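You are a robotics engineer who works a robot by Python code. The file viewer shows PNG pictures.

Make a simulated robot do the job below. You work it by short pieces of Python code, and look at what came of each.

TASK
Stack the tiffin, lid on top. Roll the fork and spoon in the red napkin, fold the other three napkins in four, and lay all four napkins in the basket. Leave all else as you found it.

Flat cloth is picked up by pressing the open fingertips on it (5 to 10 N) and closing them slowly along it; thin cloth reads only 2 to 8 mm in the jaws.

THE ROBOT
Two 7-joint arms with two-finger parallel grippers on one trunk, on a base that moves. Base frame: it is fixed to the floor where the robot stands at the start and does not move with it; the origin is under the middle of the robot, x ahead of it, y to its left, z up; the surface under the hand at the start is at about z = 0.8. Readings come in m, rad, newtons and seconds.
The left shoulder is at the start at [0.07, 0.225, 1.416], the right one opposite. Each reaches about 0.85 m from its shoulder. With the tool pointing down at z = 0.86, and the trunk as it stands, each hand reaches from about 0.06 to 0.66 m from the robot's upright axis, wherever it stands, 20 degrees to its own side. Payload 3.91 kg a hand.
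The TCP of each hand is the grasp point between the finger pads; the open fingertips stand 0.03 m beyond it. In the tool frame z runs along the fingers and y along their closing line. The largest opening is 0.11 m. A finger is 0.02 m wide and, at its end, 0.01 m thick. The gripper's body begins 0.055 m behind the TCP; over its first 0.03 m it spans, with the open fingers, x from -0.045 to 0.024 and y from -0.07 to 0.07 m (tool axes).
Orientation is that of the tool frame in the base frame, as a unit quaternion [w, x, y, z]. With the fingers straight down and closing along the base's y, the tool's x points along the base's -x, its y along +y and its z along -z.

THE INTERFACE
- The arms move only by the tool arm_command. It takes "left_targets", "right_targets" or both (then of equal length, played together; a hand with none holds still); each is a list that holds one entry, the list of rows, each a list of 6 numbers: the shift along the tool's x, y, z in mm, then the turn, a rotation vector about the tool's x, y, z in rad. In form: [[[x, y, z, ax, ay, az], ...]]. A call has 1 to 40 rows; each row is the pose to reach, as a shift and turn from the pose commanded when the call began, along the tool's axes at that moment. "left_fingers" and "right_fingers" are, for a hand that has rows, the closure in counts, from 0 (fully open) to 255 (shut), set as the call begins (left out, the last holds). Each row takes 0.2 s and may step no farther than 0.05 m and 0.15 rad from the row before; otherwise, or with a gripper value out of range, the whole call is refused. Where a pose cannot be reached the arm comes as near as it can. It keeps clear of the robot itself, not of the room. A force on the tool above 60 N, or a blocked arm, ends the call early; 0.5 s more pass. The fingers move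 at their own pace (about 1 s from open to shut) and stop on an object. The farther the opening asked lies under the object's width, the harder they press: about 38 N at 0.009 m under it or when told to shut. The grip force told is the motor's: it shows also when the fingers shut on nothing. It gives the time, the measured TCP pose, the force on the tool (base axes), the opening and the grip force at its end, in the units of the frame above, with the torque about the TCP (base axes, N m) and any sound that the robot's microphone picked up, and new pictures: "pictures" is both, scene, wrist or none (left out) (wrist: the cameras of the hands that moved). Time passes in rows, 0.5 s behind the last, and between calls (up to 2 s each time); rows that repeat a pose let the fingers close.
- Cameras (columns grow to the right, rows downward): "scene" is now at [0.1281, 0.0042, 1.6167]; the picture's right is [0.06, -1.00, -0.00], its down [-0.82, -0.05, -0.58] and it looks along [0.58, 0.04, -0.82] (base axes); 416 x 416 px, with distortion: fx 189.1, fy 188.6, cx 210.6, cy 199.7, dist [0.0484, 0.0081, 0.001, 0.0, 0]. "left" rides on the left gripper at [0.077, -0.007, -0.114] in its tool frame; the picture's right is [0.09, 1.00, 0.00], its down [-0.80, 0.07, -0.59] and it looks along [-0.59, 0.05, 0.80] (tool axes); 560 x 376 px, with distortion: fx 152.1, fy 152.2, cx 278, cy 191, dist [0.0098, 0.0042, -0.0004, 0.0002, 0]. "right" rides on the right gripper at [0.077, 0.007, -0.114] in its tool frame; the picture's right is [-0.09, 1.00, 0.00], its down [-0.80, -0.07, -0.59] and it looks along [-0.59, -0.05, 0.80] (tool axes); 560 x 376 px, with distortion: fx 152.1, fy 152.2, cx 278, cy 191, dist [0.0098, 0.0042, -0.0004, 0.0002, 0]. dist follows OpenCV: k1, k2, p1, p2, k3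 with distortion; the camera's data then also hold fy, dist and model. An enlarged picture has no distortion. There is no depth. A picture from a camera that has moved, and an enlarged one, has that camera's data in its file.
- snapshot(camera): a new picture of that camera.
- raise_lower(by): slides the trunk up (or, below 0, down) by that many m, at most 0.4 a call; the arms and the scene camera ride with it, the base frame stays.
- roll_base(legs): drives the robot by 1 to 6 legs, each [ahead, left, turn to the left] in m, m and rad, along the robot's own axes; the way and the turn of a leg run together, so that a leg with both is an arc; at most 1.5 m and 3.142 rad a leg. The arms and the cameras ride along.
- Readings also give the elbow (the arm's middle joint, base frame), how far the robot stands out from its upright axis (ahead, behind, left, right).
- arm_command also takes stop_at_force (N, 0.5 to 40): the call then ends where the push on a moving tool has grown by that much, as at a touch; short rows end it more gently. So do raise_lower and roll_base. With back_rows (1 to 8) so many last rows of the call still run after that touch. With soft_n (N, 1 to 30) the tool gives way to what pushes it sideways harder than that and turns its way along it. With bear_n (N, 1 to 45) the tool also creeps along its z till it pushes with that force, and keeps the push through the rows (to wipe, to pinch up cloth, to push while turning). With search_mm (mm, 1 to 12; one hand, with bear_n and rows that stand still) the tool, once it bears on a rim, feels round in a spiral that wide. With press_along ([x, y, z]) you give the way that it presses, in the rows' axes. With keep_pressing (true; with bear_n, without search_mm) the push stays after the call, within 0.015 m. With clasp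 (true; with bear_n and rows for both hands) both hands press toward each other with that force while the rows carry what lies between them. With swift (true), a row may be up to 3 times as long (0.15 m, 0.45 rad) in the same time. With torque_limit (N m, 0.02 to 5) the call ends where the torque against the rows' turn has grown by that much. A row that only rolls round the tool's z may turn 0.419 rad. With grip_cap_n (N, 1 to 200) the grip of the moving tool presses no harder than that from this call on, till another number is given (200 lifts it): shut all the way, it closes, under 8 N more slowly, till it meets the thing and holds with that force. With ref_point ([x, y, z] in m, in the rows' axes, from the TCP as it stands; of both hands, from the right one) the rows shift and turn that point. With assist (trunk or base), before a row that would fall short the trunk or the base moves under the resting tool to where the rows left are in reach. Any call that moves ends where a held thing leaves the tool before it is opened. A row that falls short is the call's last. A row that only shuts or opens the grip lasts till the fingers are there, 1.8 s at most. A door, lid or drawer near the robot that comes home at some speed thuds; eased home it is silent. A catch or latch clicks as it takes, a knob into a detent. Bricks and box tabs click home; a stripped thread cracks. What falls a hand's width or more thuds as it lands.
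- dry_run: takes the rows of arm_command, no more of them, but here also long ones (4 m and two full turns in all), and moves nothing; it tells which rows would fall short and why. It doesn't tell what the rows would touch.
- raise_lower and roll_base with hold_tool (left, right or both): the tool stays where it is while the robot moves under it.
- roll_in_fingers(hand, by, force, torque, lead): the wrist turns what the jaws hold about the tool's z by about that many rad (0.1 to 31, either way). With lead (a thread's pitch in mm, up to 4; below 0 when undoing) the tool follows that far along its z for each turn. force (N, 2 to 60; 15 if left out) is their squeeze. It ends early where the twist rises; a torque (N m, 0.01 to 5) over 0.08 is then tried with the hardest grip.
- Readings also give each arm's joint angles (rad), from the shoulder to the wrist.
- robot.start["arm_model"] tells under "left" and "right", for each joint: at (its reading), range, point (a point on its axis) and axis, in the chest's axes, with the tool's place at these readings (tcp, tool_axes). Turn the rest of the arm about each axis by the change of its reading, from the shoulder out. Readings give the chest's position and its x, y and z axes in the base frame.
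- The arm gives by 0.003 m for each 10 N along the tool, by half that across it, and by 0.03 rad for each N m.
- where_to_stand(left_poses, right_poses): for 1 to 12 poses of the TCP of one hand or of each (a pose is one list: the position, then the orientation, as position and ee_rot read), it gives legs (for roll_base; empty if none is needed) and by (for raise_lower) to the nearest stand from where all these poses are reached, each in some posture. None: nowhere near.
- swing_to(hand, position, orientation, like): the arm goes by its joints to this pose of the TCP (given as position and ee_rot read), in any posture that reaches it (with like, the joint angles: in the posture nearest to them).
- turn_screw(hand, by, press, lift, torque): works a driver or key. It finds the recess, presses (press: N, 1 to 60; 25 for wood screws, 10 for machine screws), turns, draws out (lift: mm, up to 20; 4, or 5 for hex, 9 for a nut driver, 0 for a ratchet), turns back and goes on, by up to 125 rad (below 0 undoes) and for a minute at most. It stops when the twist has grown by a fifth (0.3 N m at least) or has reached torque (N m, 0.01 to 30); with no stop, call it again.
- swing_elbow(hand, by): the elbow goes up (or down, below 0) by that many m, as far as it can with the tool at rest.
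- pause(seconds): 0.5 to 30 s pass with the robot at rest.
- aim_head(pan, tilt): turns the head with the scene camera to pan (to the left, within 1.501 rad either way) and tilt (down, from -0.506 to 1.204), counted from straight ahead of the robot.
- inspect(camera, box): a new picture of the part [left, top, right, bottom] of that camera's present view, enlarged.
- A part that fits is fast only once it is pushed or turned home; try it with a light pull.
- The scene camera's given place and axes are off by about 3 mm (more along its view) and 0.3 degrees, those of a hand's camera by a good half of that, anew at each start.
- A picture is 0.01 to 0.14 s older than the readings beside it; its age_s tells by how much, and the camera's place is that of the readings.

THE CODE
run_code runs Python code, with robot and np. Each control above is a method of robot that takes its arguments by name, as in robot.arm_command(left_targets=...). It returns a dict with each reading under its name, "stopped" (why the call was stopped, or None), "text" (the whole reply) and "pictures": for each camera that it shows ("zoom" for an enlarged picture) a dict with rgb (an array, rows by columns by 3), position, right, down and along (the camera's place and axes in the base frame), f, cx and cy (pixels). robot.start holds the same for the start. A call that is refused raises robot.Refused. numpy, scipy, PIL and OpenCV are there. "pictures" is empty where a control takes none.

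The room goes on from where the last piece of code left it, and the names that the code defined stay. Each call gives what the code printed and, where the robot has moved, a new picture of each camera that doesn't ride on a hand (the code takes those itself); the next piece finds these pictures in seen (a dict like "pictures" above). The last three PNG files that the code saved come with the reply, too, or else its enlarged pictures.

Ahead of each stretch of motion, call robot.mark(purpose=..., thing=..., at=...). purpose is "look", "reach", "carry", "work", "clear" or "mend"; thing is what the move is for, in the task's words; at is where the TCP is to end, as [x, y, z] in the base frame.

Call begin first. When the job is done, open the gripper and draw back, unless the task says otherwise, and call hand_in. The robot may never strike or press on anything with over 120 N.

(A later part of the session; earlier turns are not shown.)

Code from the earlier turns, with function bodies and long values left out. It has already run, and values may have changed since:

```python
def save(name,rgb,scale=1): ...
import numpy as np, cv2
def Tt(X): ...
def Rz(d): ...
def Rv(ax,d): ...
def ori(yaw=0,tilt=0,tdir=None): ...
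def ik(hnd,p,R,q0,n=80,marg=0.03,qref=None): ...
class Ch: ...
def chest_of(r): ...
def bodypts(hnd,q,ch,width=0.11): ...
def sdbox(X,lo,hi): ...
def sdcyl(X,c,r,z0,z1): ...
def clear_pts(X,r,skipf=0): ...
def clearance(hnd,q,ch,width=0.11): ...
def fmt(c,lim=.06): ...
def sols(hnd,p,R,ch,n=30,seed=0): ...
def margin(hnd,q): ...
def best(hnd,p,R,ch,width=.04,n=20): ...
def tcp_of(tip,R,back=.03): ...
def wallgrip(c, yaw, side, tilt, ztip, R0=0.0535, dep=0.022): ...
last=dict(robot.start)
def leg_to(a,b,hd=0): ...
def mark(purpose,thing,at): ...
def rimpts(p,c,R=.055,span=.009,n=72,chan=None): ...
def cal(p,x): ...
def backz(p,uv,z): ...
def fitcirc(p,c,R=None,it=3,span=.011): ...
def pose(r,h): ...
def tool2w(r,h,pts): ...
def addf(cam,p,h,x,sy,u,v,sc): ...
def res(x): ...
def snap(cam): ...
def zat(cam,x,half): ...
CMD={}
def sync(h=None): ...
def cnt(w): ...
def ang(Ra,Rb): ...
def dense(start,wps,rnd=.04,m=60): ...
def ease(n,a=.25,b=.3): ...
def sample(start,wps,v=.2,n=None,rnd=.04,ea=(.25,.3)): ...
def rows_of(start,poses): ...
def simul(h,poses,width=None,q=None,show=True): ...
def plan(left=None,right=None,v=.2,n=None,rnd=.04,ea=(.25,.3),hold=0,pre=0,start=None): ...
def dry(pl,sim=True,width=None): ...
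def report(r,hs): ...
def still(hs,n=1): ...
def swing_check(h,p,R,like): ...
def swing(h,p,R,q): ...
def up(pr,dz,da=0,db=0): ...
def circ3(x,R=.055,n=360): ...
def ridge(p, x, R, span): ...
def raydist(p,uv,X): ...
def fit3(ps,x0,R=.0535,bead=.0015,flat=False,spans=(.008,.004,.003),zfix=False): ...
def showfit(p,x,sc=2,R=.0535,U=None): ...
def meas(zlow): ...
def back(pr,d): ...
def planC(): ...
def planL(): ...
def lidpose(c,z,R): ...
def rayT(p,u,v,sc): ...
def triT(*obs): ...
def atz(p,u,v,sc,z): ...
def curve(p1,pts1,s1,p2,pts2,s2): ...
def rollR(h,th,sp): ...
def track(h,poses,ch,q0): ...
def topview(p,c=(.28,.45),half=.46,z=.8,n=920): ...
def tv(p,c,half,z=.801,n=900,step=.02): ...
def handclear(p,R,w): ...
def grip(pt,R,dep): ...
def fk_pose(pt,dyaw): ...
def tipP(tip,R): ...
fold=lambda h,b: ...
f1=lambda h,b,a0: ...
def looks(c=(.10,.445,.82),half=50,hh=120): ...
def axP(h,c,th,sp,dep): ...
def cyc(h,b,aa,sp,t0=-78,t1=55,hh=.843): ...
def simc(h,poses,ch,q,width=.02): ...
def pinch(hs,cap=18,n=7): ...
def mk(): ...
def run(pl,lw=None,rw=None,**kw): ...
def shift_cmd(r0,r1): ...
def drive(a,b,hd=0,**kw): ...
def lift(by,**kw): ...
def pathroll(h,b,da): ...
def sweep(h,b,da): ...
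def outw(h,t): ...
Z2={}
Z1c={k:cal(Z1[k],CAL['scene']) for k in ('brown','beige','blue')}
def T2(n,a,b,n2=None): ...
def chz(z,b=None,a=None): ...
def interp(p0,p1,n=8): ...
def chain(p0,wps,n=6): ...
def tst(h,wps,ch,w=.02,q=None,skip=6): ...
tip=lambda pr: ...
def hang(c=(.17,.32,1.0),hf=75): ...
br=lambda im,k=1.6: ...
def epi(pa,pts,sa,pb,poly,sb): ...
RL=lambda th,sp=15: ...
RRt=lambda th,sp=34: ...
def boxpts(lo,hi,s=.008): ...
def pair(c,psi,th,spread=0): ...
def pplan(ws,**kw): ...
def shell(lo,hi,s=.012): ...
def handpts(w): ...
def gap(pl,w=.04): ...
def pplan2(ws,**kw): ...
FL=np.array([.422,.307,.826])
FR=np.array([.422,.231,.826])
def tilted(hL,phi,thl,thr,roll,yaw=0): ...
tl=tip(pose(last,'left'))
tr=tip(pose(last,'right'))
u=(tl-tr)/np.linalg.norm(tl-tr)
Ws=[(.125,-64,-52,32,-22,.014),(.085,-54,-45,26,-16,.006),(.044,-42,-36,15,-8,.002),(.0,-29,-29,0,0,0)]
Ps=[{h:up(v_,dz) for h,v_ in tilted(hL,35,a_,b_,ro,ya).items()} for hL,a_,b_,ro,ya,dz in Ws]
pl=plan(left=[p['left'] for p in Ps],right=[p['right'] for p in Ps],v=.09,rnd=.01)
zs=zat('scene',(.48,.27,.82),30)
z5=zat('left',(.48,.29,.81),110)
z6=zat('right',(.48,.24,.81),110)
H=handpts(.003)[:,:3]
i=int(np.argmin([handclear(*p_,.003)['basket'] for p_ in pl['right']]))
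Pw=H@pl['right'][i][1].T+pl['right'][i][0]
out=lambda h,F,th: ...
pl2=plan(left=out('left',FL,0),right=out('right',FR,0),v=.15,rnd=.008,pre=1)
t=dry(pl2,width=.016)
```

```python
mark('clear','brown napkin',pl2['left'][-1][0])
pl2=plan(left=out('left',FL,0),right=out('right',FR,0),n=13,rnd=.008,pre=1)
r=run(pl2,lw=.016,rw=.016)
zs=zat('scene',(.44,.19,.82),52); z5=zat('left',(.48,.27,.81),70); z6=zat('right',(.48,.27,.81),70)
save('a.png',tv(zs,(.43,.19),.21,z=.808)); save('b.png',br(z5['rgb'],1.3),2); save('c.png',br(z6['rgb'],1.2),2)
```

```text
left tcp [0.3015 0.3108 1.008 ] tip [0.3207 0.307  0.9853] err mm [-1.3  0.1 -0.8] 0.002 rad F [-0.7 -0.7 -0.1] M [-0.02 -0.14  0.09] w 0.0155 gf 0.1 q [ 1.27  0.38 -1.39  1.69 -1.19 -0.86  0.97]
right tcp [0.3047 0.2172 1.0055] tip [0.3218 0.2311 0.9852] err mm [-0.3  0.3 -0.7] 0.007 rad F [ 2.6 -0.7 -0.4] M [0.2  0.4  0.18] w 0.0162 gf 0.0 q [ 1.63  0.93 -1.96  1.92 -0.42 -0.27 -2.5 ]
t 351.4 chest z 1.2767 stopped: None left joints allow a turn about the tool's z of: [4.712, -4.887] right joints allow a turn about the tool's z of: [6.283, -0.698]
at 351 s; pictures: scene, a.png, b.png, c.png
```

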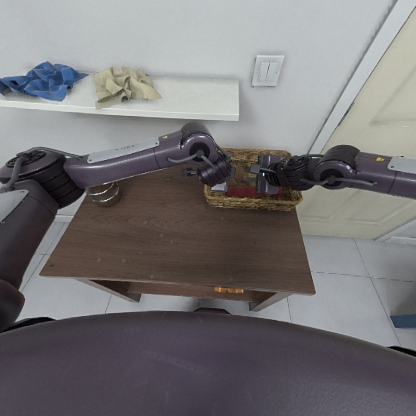

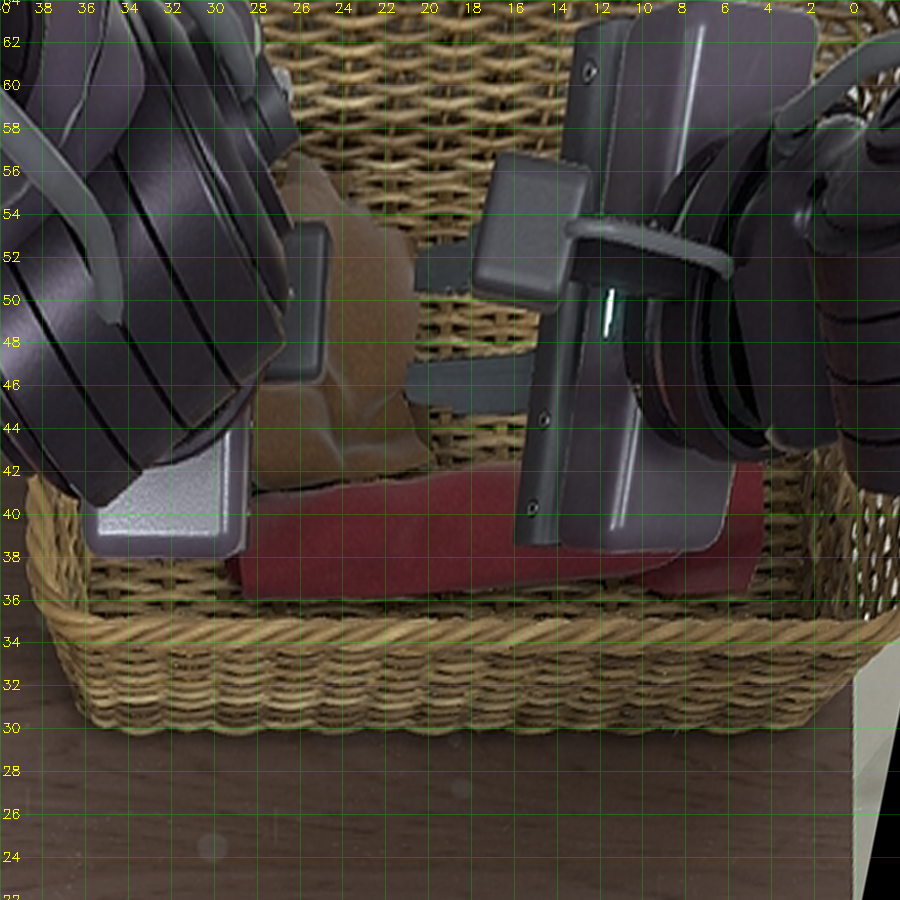

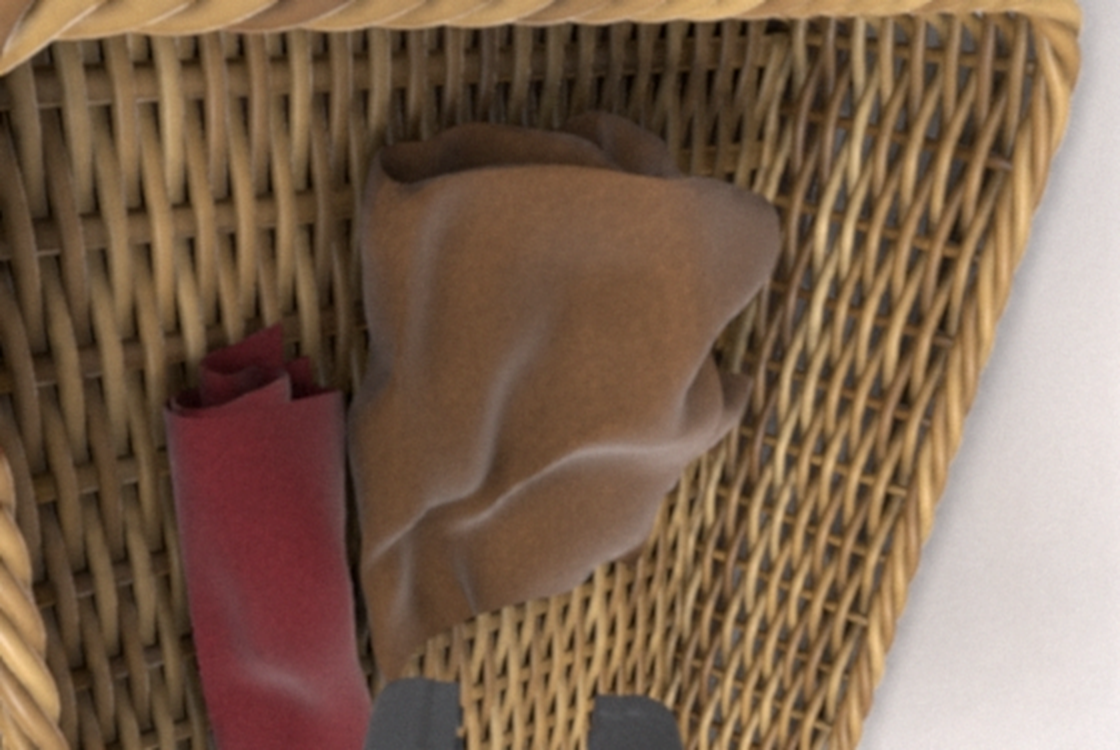

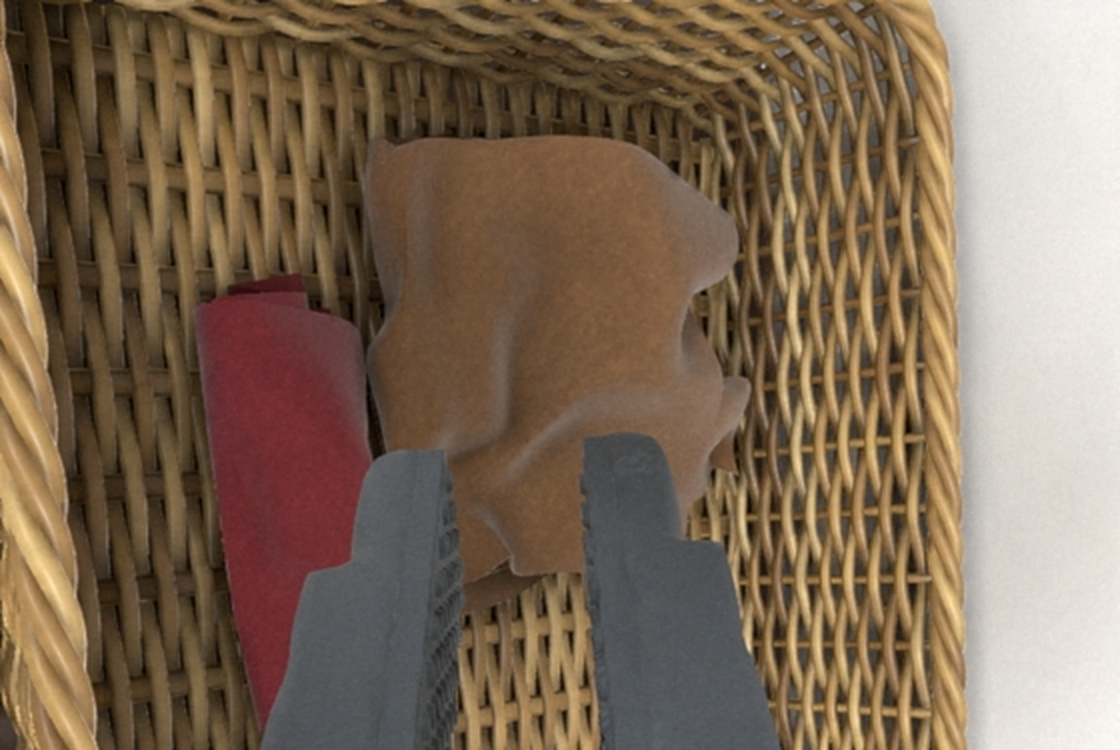

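```python
za=zat('left',(.485,.265,.815),42); zb=zat('right',(.485,.265,.815),48)
save('a.png',br(tv(za,(.485,.27),.1,z=.818,step=.01),1.4)); save('b.png',br(tv(zb,(.485,.27),.1,z=.818,step=.01),1.3))
zc=zat('scene',(.49,.23,.82),18); save('c.png',br(zc['rgb'],1.7),2.2)
print(Tt(za['position']),Tt(zb['position']))
```

```text
[0.2301 0.4012 1.0811] [0.2209 0.2312 1.1154]
at 351 s; pictures: a.png, b.png, c.png
```

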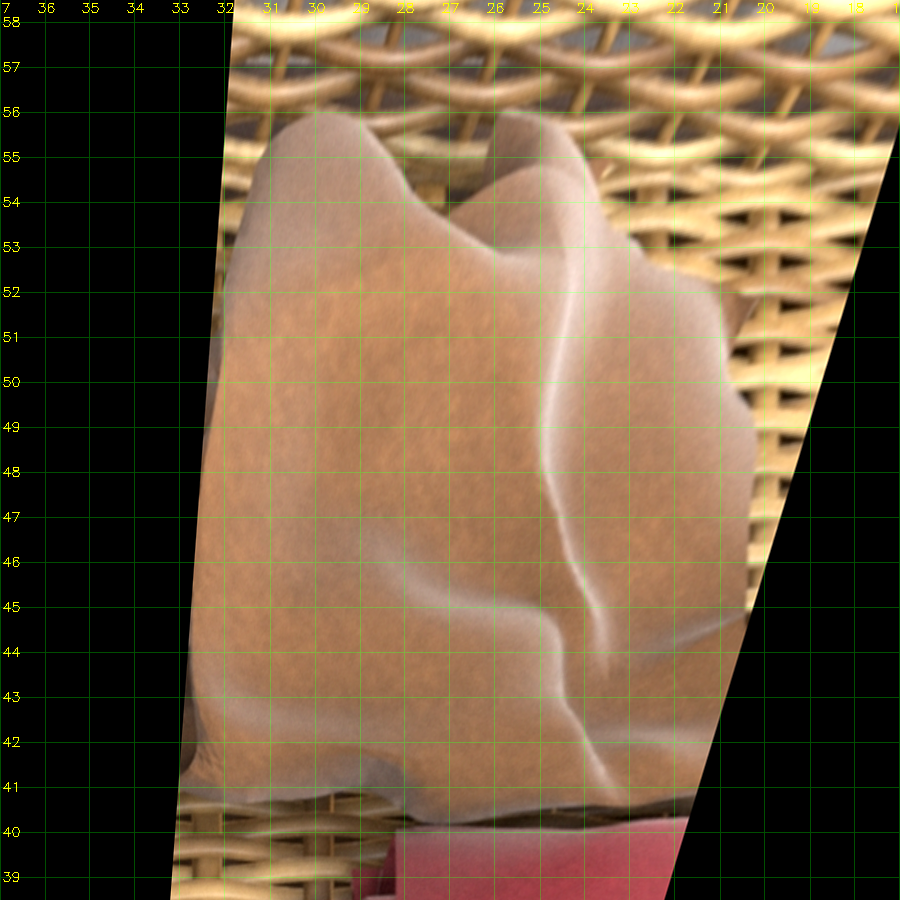

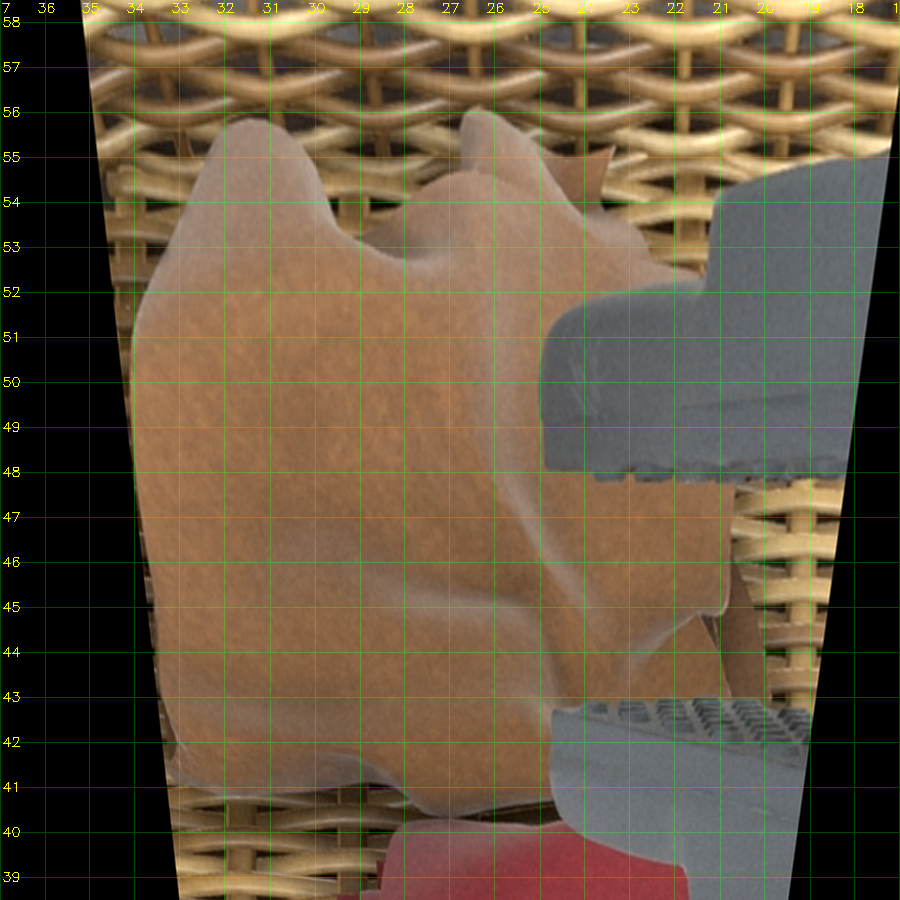

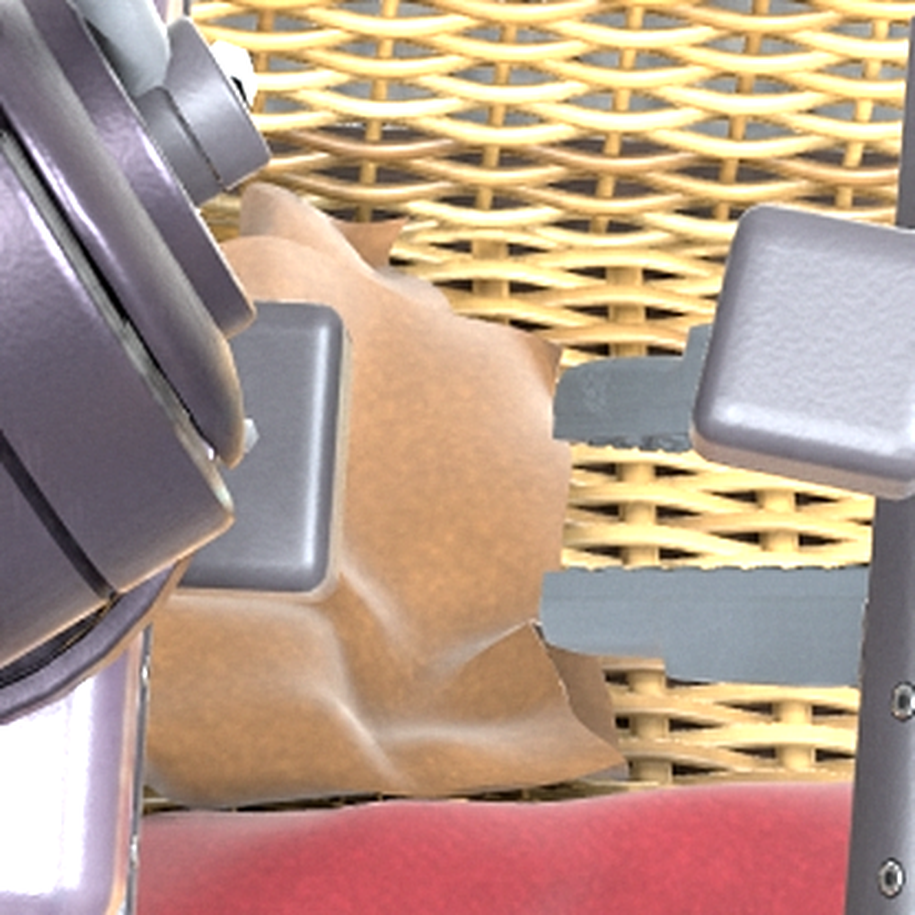

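```python
def ok(pl,width=.02,minc=.002,ign=()):
    good=True
    for h,ps in pl.items():
        q,err,worst=simul(h,ps,width,None,True)
        bad={k:v for k,v in worst.items() if v<minc and k not in ign}
        if bad: print('  TOO CLOSE',h,bad); good=False
    t=robot.dry_run(**{k+'_targets':[rows_of(CMD[k],ps)] for k,ps in pl.items()})['text']; print(' dry:',t[:400])
    if len(pl)==2:
        g=gap(pl,width).min(); print(' gap',g); good&=g>.01
    return good and 'every' in t
mark('reach','beige napkin',CMD['left'][0]+[0,0,.063])
r=lift(.063); sync()
B0=Tt(list(last['robot x, y, heading'][:2])+[0])[1]; B1=.575; DB=B1-B0
RLg=Rz(-6)@rollR('left',-60,0); RR=ori(180,21,0)
PL=tipP((.318,.685-DB,1.178),RLg); PR=tipP((.435,.515-DB,1.225),RR)
pl=plan(left=[tipP((.29,.38,1.11),rollR('left',-52,3)),PL],right=[tipP((.32,.215,1.16),Rv([0,1,0],-30)@ori(235,14,90)),tipP((.37,.23,1.225),ori(200,24,15)),PR],v=.2)
print(ok(pl,.04))
```

```text
left tcp [0.302  0.3102 1.0706] tip [0.3212 0.3063 1.0479] err mm [-0.5  0.  -0.3] 0.002 rad F [-0.9 -0.6 -1.2] M [ 0.01 -0.25 -0.02] w 0.0155 gf 0.1 q [ 1.28  0.38 -1.41  1.69 -1.18 -0.86  0.98]
right tcp [0.3047 0.2178 1.0681] tip [0.3218 0.2318 1.0478] err mm [-0.3  0.3 -0.7] 0.004 rad F [ 1.8 -0.5 -0.1] M [0.13 0.31 0.03] w 0.0162 gf 0.1 q [ 1.63  0.93 -1.96  1.92 -0.41 -0.27 -2.5 ]
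t 352.7 chest z 1.3411 stopped: None
 sim left 19 rows err 0.0002 margin 0.14 {'shelf': 0.053} q [ 1.41  0.85 -1.35  2.14 -1.08 -0.96  0.83]
 sim right 19 rows err 0.0001 margin 0.03 {'shelf': 0.052} q [ 1.94  0.   -1.79  0.67 -1.44  0.17 -0.89]
 dry: every row is in reach
 gap 0.023
True
at 353 s; pictures: scene
```

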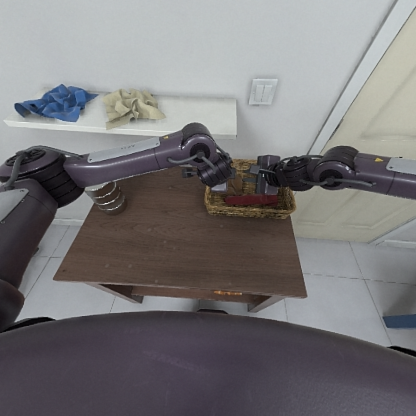

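```python
mark('reach','beige napkin',PL[0])
r=run(pl,lw=.04,rw=.026)
ZBR=zat('scene',(.47,.25,.82),26)
mark('reach','beige napkin',PL[0]+[0,DB,0])
r=drive(-.263,B1)
zl=zat('left',(.378,.68,1.17),60); zr=zat('right',(.46,.525,1.17),70); zs=zat('scene',(.44,.56,1.17),36)
save('a.png',zs['rgb'],2.2); save('b.png',zl['rgb'],2); save('c.png',zr['rgb'],2)
```

```text
left tcp [0.2911 0.4357 1.1932] tip [0.317  0.4329 1.1783] err mm [-1.   0.7  0.2] 0.005 rad F [-1.4 -1.6 -0.4] M [-0.06 -0.16  0.08] w 0.0405 gf 0.1 q [ 1.4   0.85 -1.33  2.16 -1.12 -0.97  0.86]
right tcp [0.424  0.2619 1.2537] tip [0.4349 0.262  1.2257] err mm [-0.2 -0.3  0.7] 0.006 rad F [1.6 1.3 0.6] M [-0.13  0.41 -0.02] w 0.0262 gf 0.1 q [ 2.06  0.03 -2.04  0.84 -1.29  0.39 -0.73]
t 357.8 chest z 1.3401 stopped: None left joints allow a turn about the tool's z of: [4.538, -5.411] right joints allow a turn about the tool's z of: [3.84, -2.618]
left tcp [0.2906 0.691  1.1923] tip [0.3165 0.6882 1.1773] err mm [-0.4  0.3  0.1] 0.005 rad F [-1.6 -2.1  0. ] M [ 0.09 -0.07  0.23] w 0.0405 gf 0.0 q [ 1.39  0.85 -1.33  2.16 -1.11 -0.97  0.85]
right tcp [0.423  0.5179 1.2537] tip [0.4339 0.518  1.2257] err mm [-0.2 -0.3  0.7] 0.003 rad F [ 1.4 -0.8  0.7] M [ 0.24  0.25 -0.01] w 0.0262 gf 0.1 q [ 2.06  0.03 -2.04  0.84 -1.29  0.39 -0.73]
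t 360.4 chest z 1.3401 stopped: None
base [-0.2642  0.5751  0.    ] 0.05198420394342071
at 360 s; pictures: scene, a.png, b.png, c.png
```

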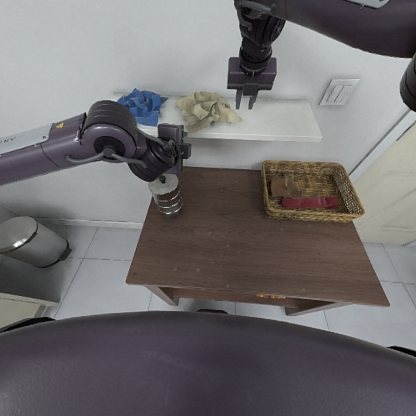

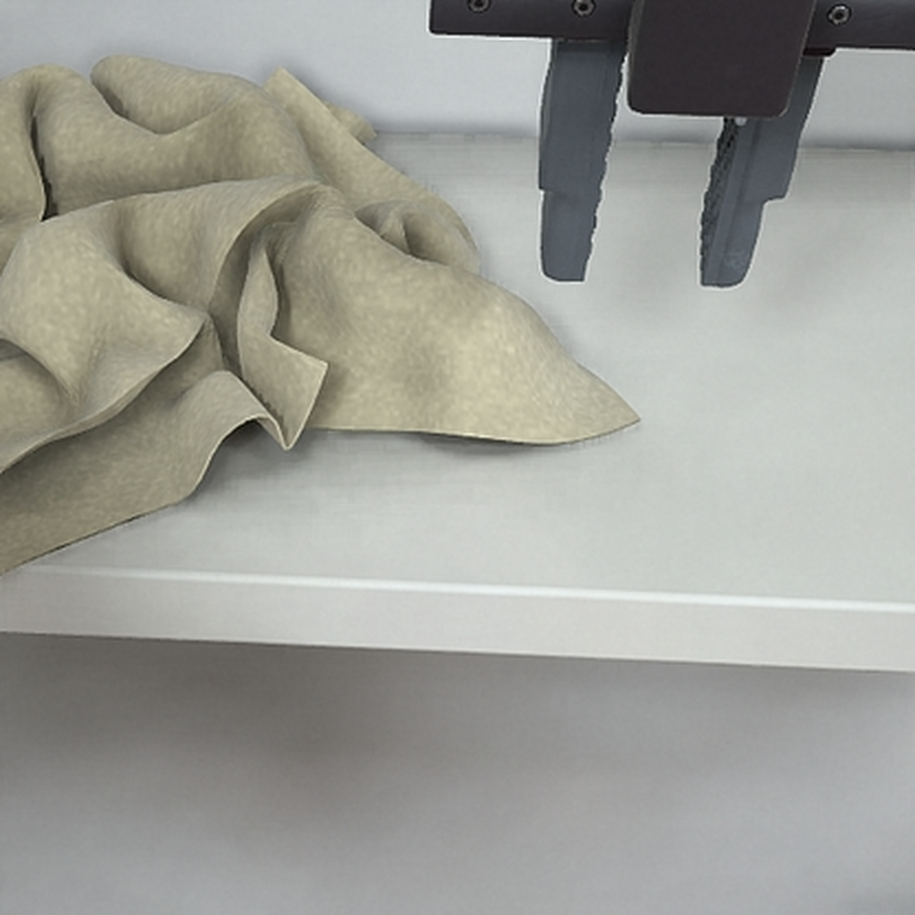

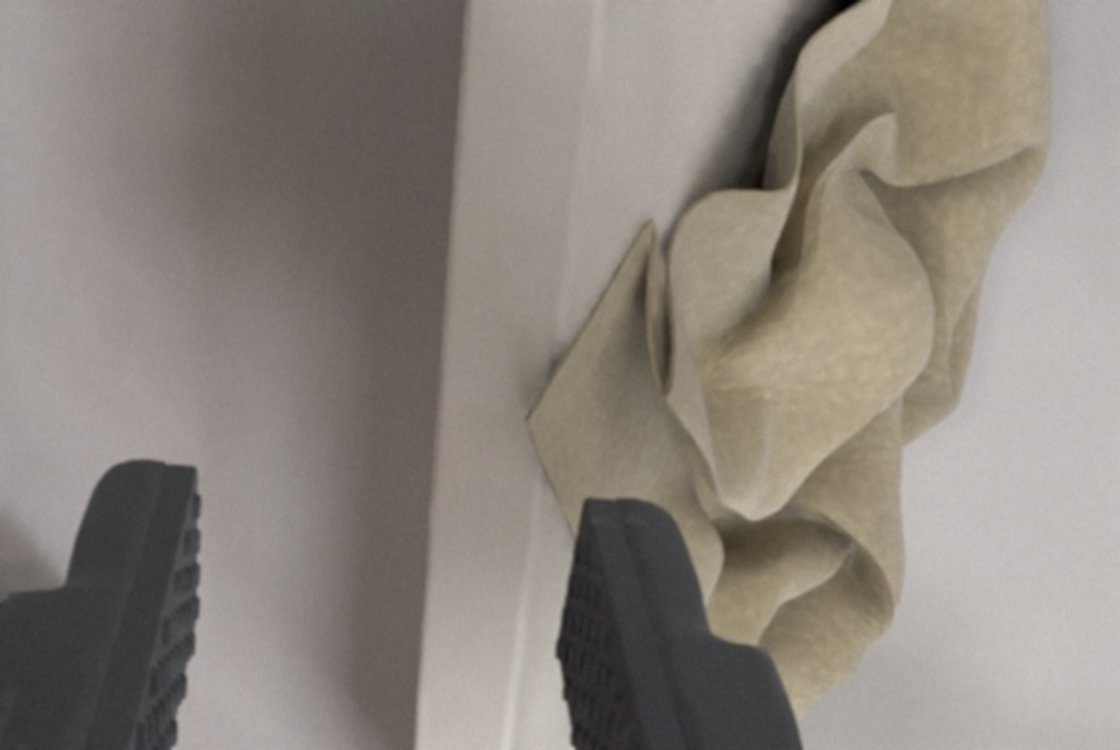

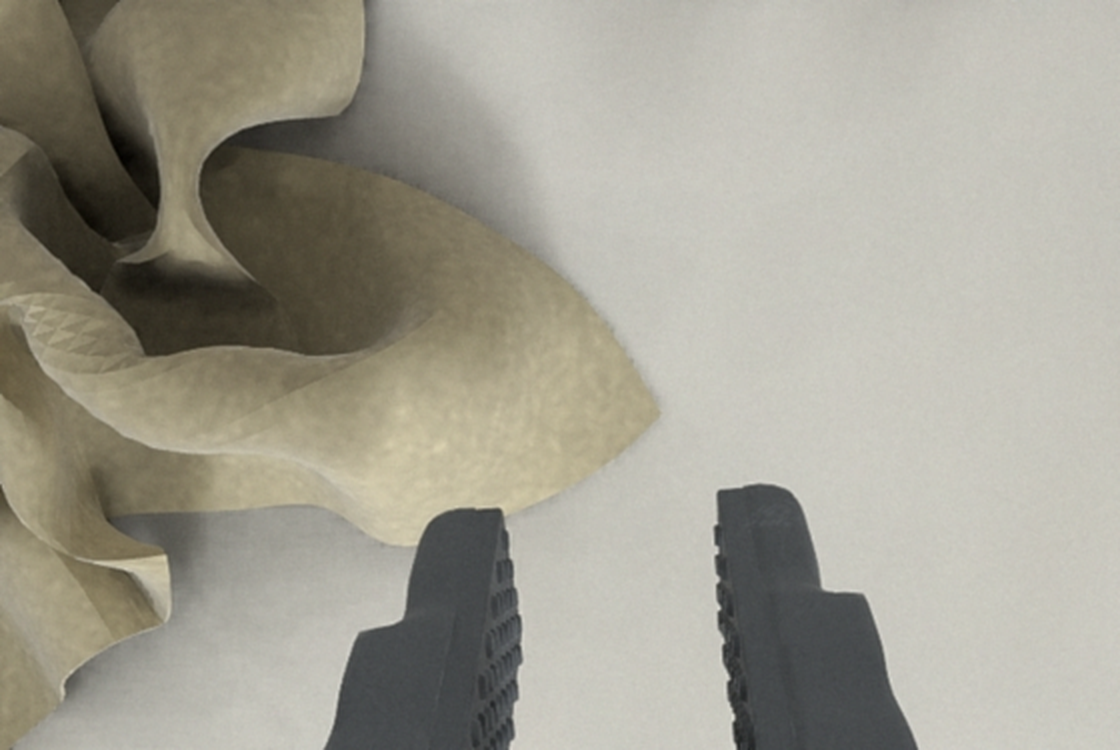

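```python
zs2=zat('scene',(.38,.68,1.17),18)
Xr,e=triT((zs,641,421,2.2),(zr,661,412,2)); print('right corner',Xr,e,atz(zr,661,412,2,1.169))
print('front corner',triT((zl,526,419,2),(Z2['beige'],103,752,2.4),(Z1c['beige'],236,794,2.4)),atz(zl,526,419,2,1.170))
for u,v in ((600,10),(565,270),(512,720)):
    o,d=rayT(zl,u,v,2); print('edge top @a=.379',o+d*(.379-o[0])/d[0])
for u,v in ((467,10),(440,400),(416,740)):
    o,d=rayT(zl,u,v,2); print('edge bottom @a=.379',o+d*(.379-o[0])/d[0])
print('scene edge',[atz(zs,u,v,2.2,1.1675) for u,v in ((100,572),(900,607))])
save('a.png',tv(zr,(.46,.535),.06,z=1.169,step=.01)); save('b.png',zs2['rgb'],2.2); save('c.png',br(ZBR['rgb'],1.4),2.2)
```

```text
right corner [0.4518 0.509  1.1696] [0.0008, 0.0008] [0.4517 0.5082 1.169 ]
front corner (array([0.3673, 0.6792, 1.1704]), [0.0005, 0.0002, 0.0005]) [0.3675 0.6787 1.17  ]
edge top @a=.379 [0.379  0.7298 1.1687]
edge top @a=.379 [0.379  0.6962 1.1684]
edge top @a=.379 [0.379  0.6132 1.1692]
edge bottom @a=.379 [0.379  0.7267 1.1502]
edge bottom @a=.379 [0.379  0.6706 1.1503]
edge bottom @a=.379 [0.379  0.5994 1.1502]
scene edge [array([0.381 , 0.6449, 1.1675]), array([0.3807, 0.4488, 1.1675])]
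at 360 s; pictures: a.png, b.png, c.png
```

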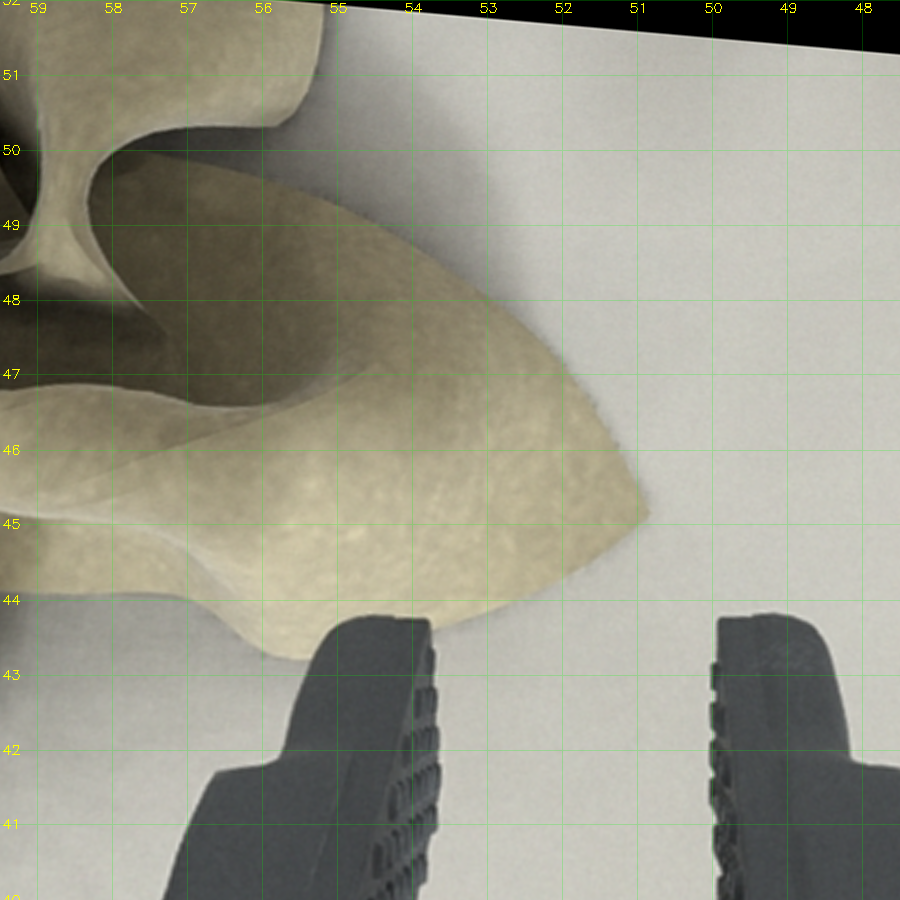

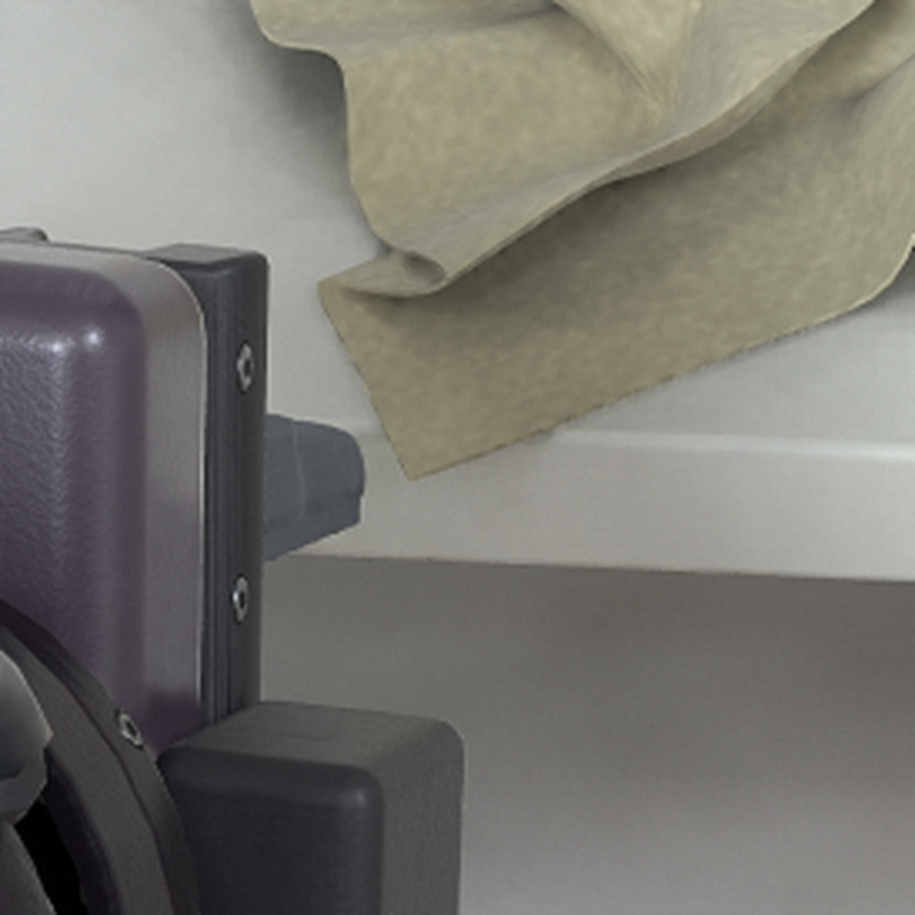

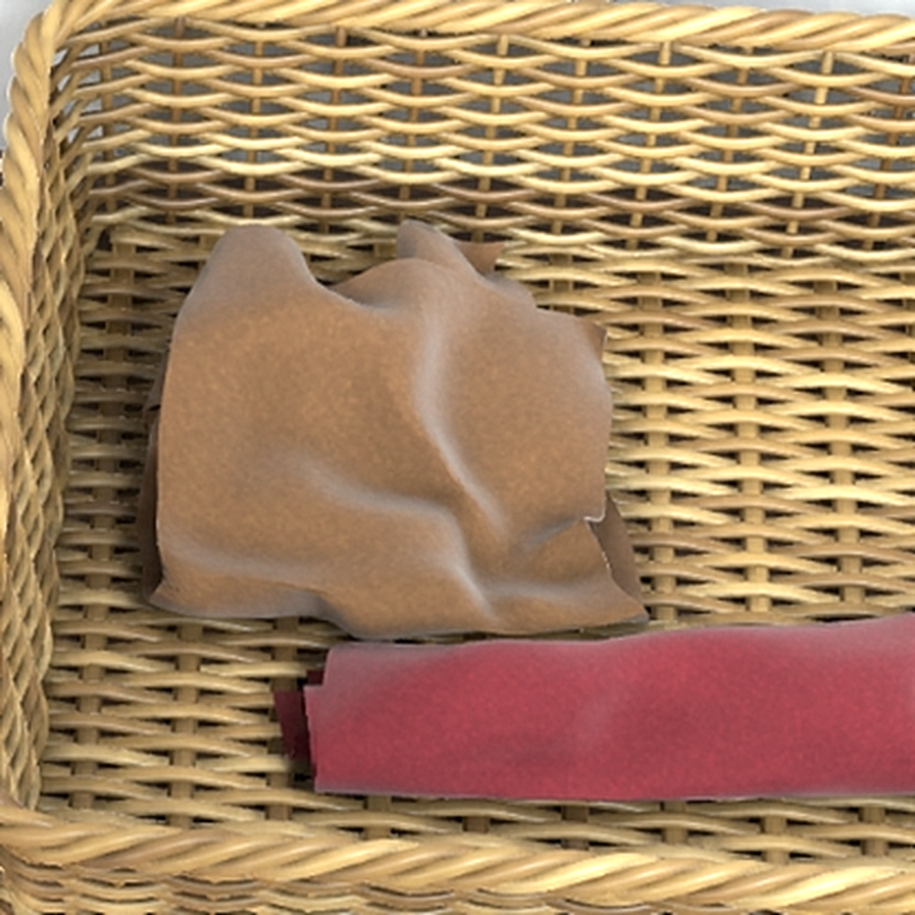

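```python
GL=tipP((.3788,.6775,1.172),RLg); GR=tipP((.4595,.5275,1.1755),RR)
pl=plan(left=[up(GL,.001,-.03,.003),GL],right=[back(GR,.02),GR],n=7,rnd=.015)
if ok(pl,.04,minc=0):
    mark('reach','beige napkin',GL[0])
    r=run(pl)
    zl=zat('left',(.375,.678,1.17),50); zr=zat('right',(.455,.525,1.17),55); zs=zat('scene',(.455,.53,1.17),20)
    save('a.png',zs['rgb'],2.2); save('b.png',zl['rgb'],2); save('c.png',zr['rgb'],2)
```

```text
sim left 7 rows err 0.0002 margin 0.39 {'shelf': 0.008} q [ 1.41  0.76 -1.39  1.91 -0.89 -0.91  0.61]
 sim right 7 rows err 0.0001 margin 0.19 {'shelf': 0.003} q [ 1.91 -0.11 -2.14  0.59 -1.21  0.45 -0.78]
 dry: every row is in reach
 gap 0.094
left tcp [0.3524 0.6798 1.1881] tip [0.3782 0.677  1.1731] err mm [-0.6 -0.4  1.1] 0.005 rad F [-2.3 -1.6 -0.9] M [ 0.02 -0.32  0.24] w 0.0405 gf 0.0 q [ 1.4   0.77 -1.36  1.94 -0.9  -0.92  0.62]
right tcp [0.4493 0.5269 1.2042] tip [0.4601 0.527  1.1762] err mm [ 0.5 -0.6  0.7] 0.006 rad F [0.7 0.4 1.5] M [-0.04  0.29 -0.05] w 0.0262 gf 0.0 q [ 1.93 -0.08 -2.11  0.65 -1.21  0.41 -0.76]
t 362.7 chest z 1.3401 stopped: None left joints allow a turn about the tool's z of: [4.363, -5.061] right joints allow a turn about the tool's z of: [4.189, -2.618]
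at 363 s; pictures: scene, a.png, b.png, c.png
```

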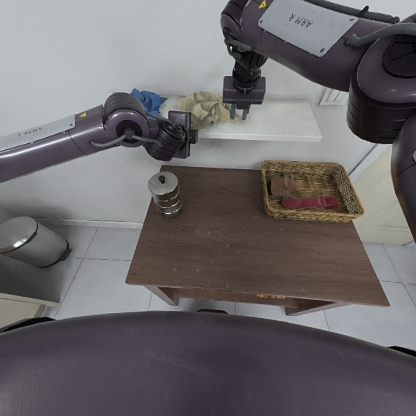

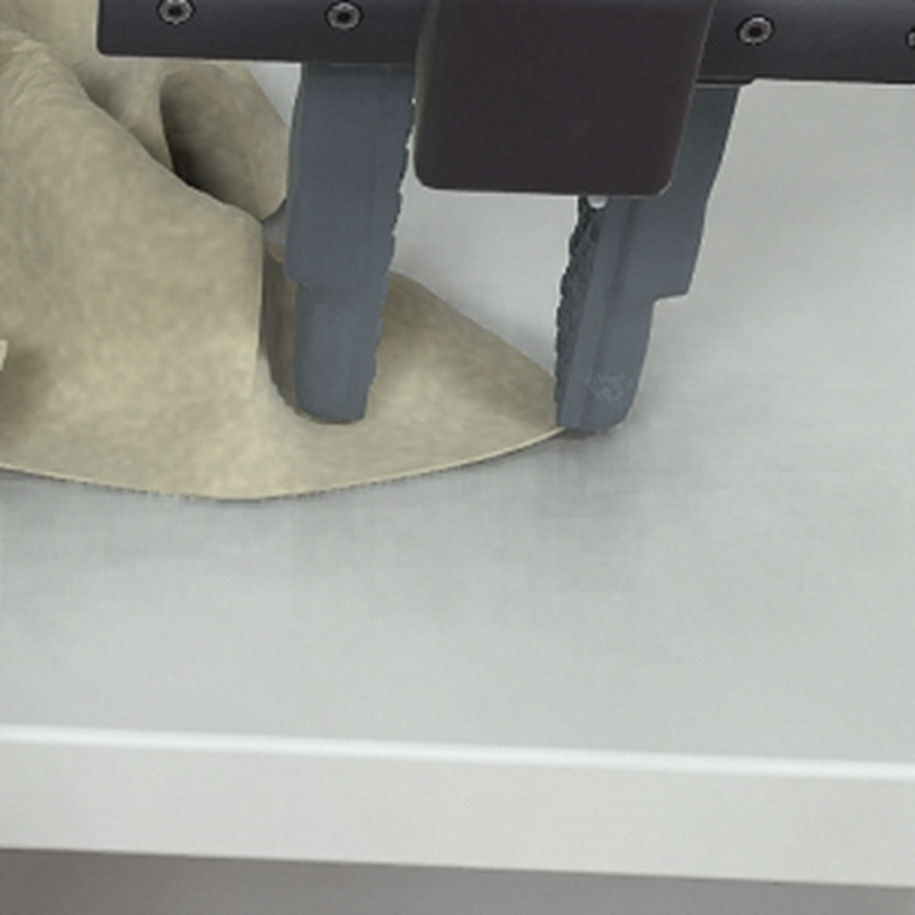

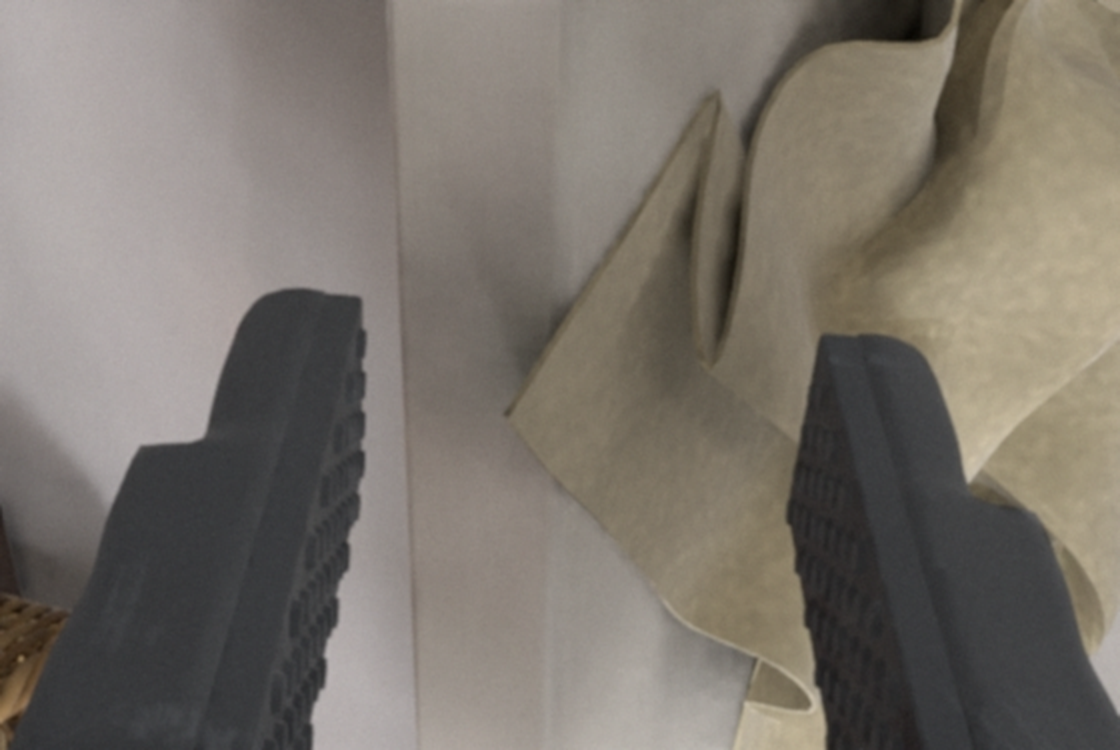

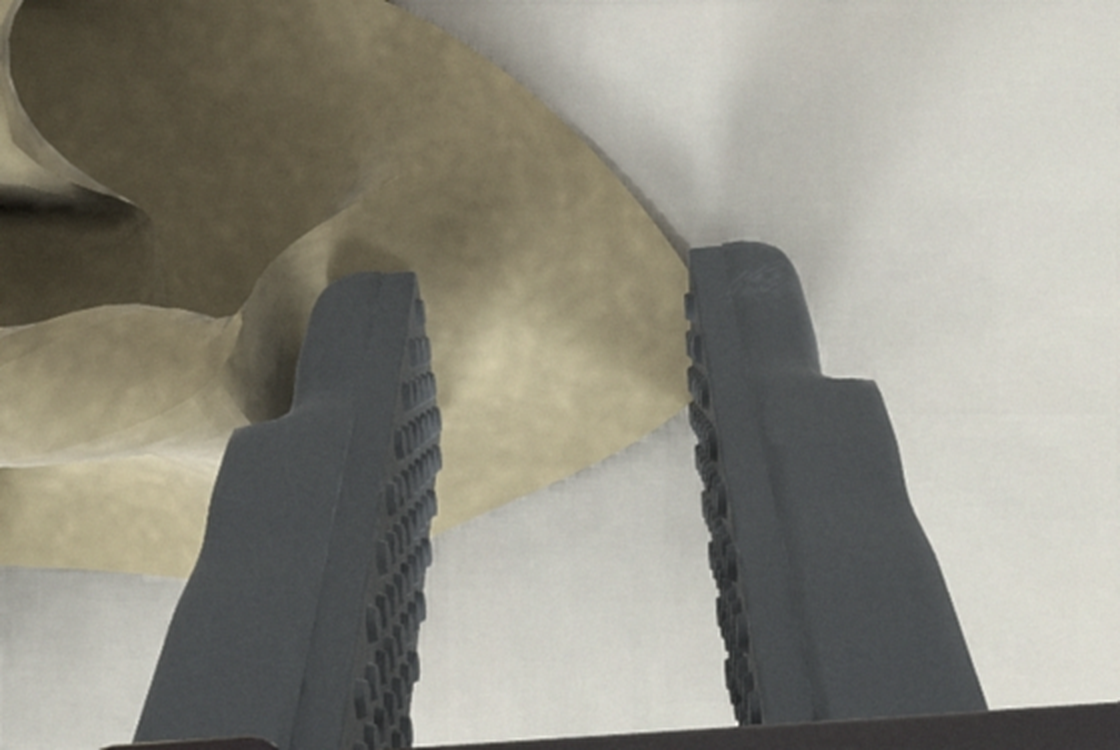

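```python
r=run(still(['left'],2),lw=0,grip_cap_n=24)
r=pinch(['right'],cap=24)
print(last['left_grip_width'])
zl=zat('left',(.375,.678,1.17),50); zr=zat('right',(.455,.525,1.17),55); zs=zat('scene',(.455,.53,1.17),20)
save('a.png',zs['rgb'],2.2); save('b.png',zl['rgb'],2); save('c.png',zr['rgb'],2)
```

```text
left tcp [0.352  0.6793 1.19  ] tip [0.378  0.6765 1.1753] err mm [-0.6 -0.7  2.3] 0.013 rad F [-0.7 -1.8  2.3] M [ 0.09 -0.31  0.14] w 0.0016 gf 23.2 q [ 1.4   0.78 -1.36  1.94 -0.89 -0.92  0.61]
t 365.3 chest z 1.3401 stopped: None left joints allow a turn about the tool's z of: [4.363, -5.061]
right tcp [0.4494 0.5264 1.2024] tip [0.4603 0.5266 1.1745] err mm [ 0.7 -1.1 -1.1] 0.006 rad F [-0.1 -0.5  6.6] M [0.19 0.24 0.13] w 0.0262 gf 0.1 q [ 1.92 -0.08 -2.11  0.65 -1.2   0.41 -0.76]
t 366.3 chest z 1.3402 stopped: None right joints allow a turn about the tool's z of: [4.363, -2.618]
  (synced right )
right tcp [0.4506 0.5273 1.2024] tip [0.4615 0.5275 1.1745] err mm [1.2 0.9 0. ] 0.003 rad F [1.3 0.5 8.2] M [0.11 0.12 0.  ] w 0.0018 gf 23.3 q [ 1.92 -0.09 -2.11  0.63 -1.2   0.42 -0.77]
t 368.9 chest z 1.3401 stopped: None right joints allow a turn about the tool's z of: [4.363, -2.618]
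  (synced right )
0.0016
at 369 s; pictures: scene, a.png, b.png, c.png
```

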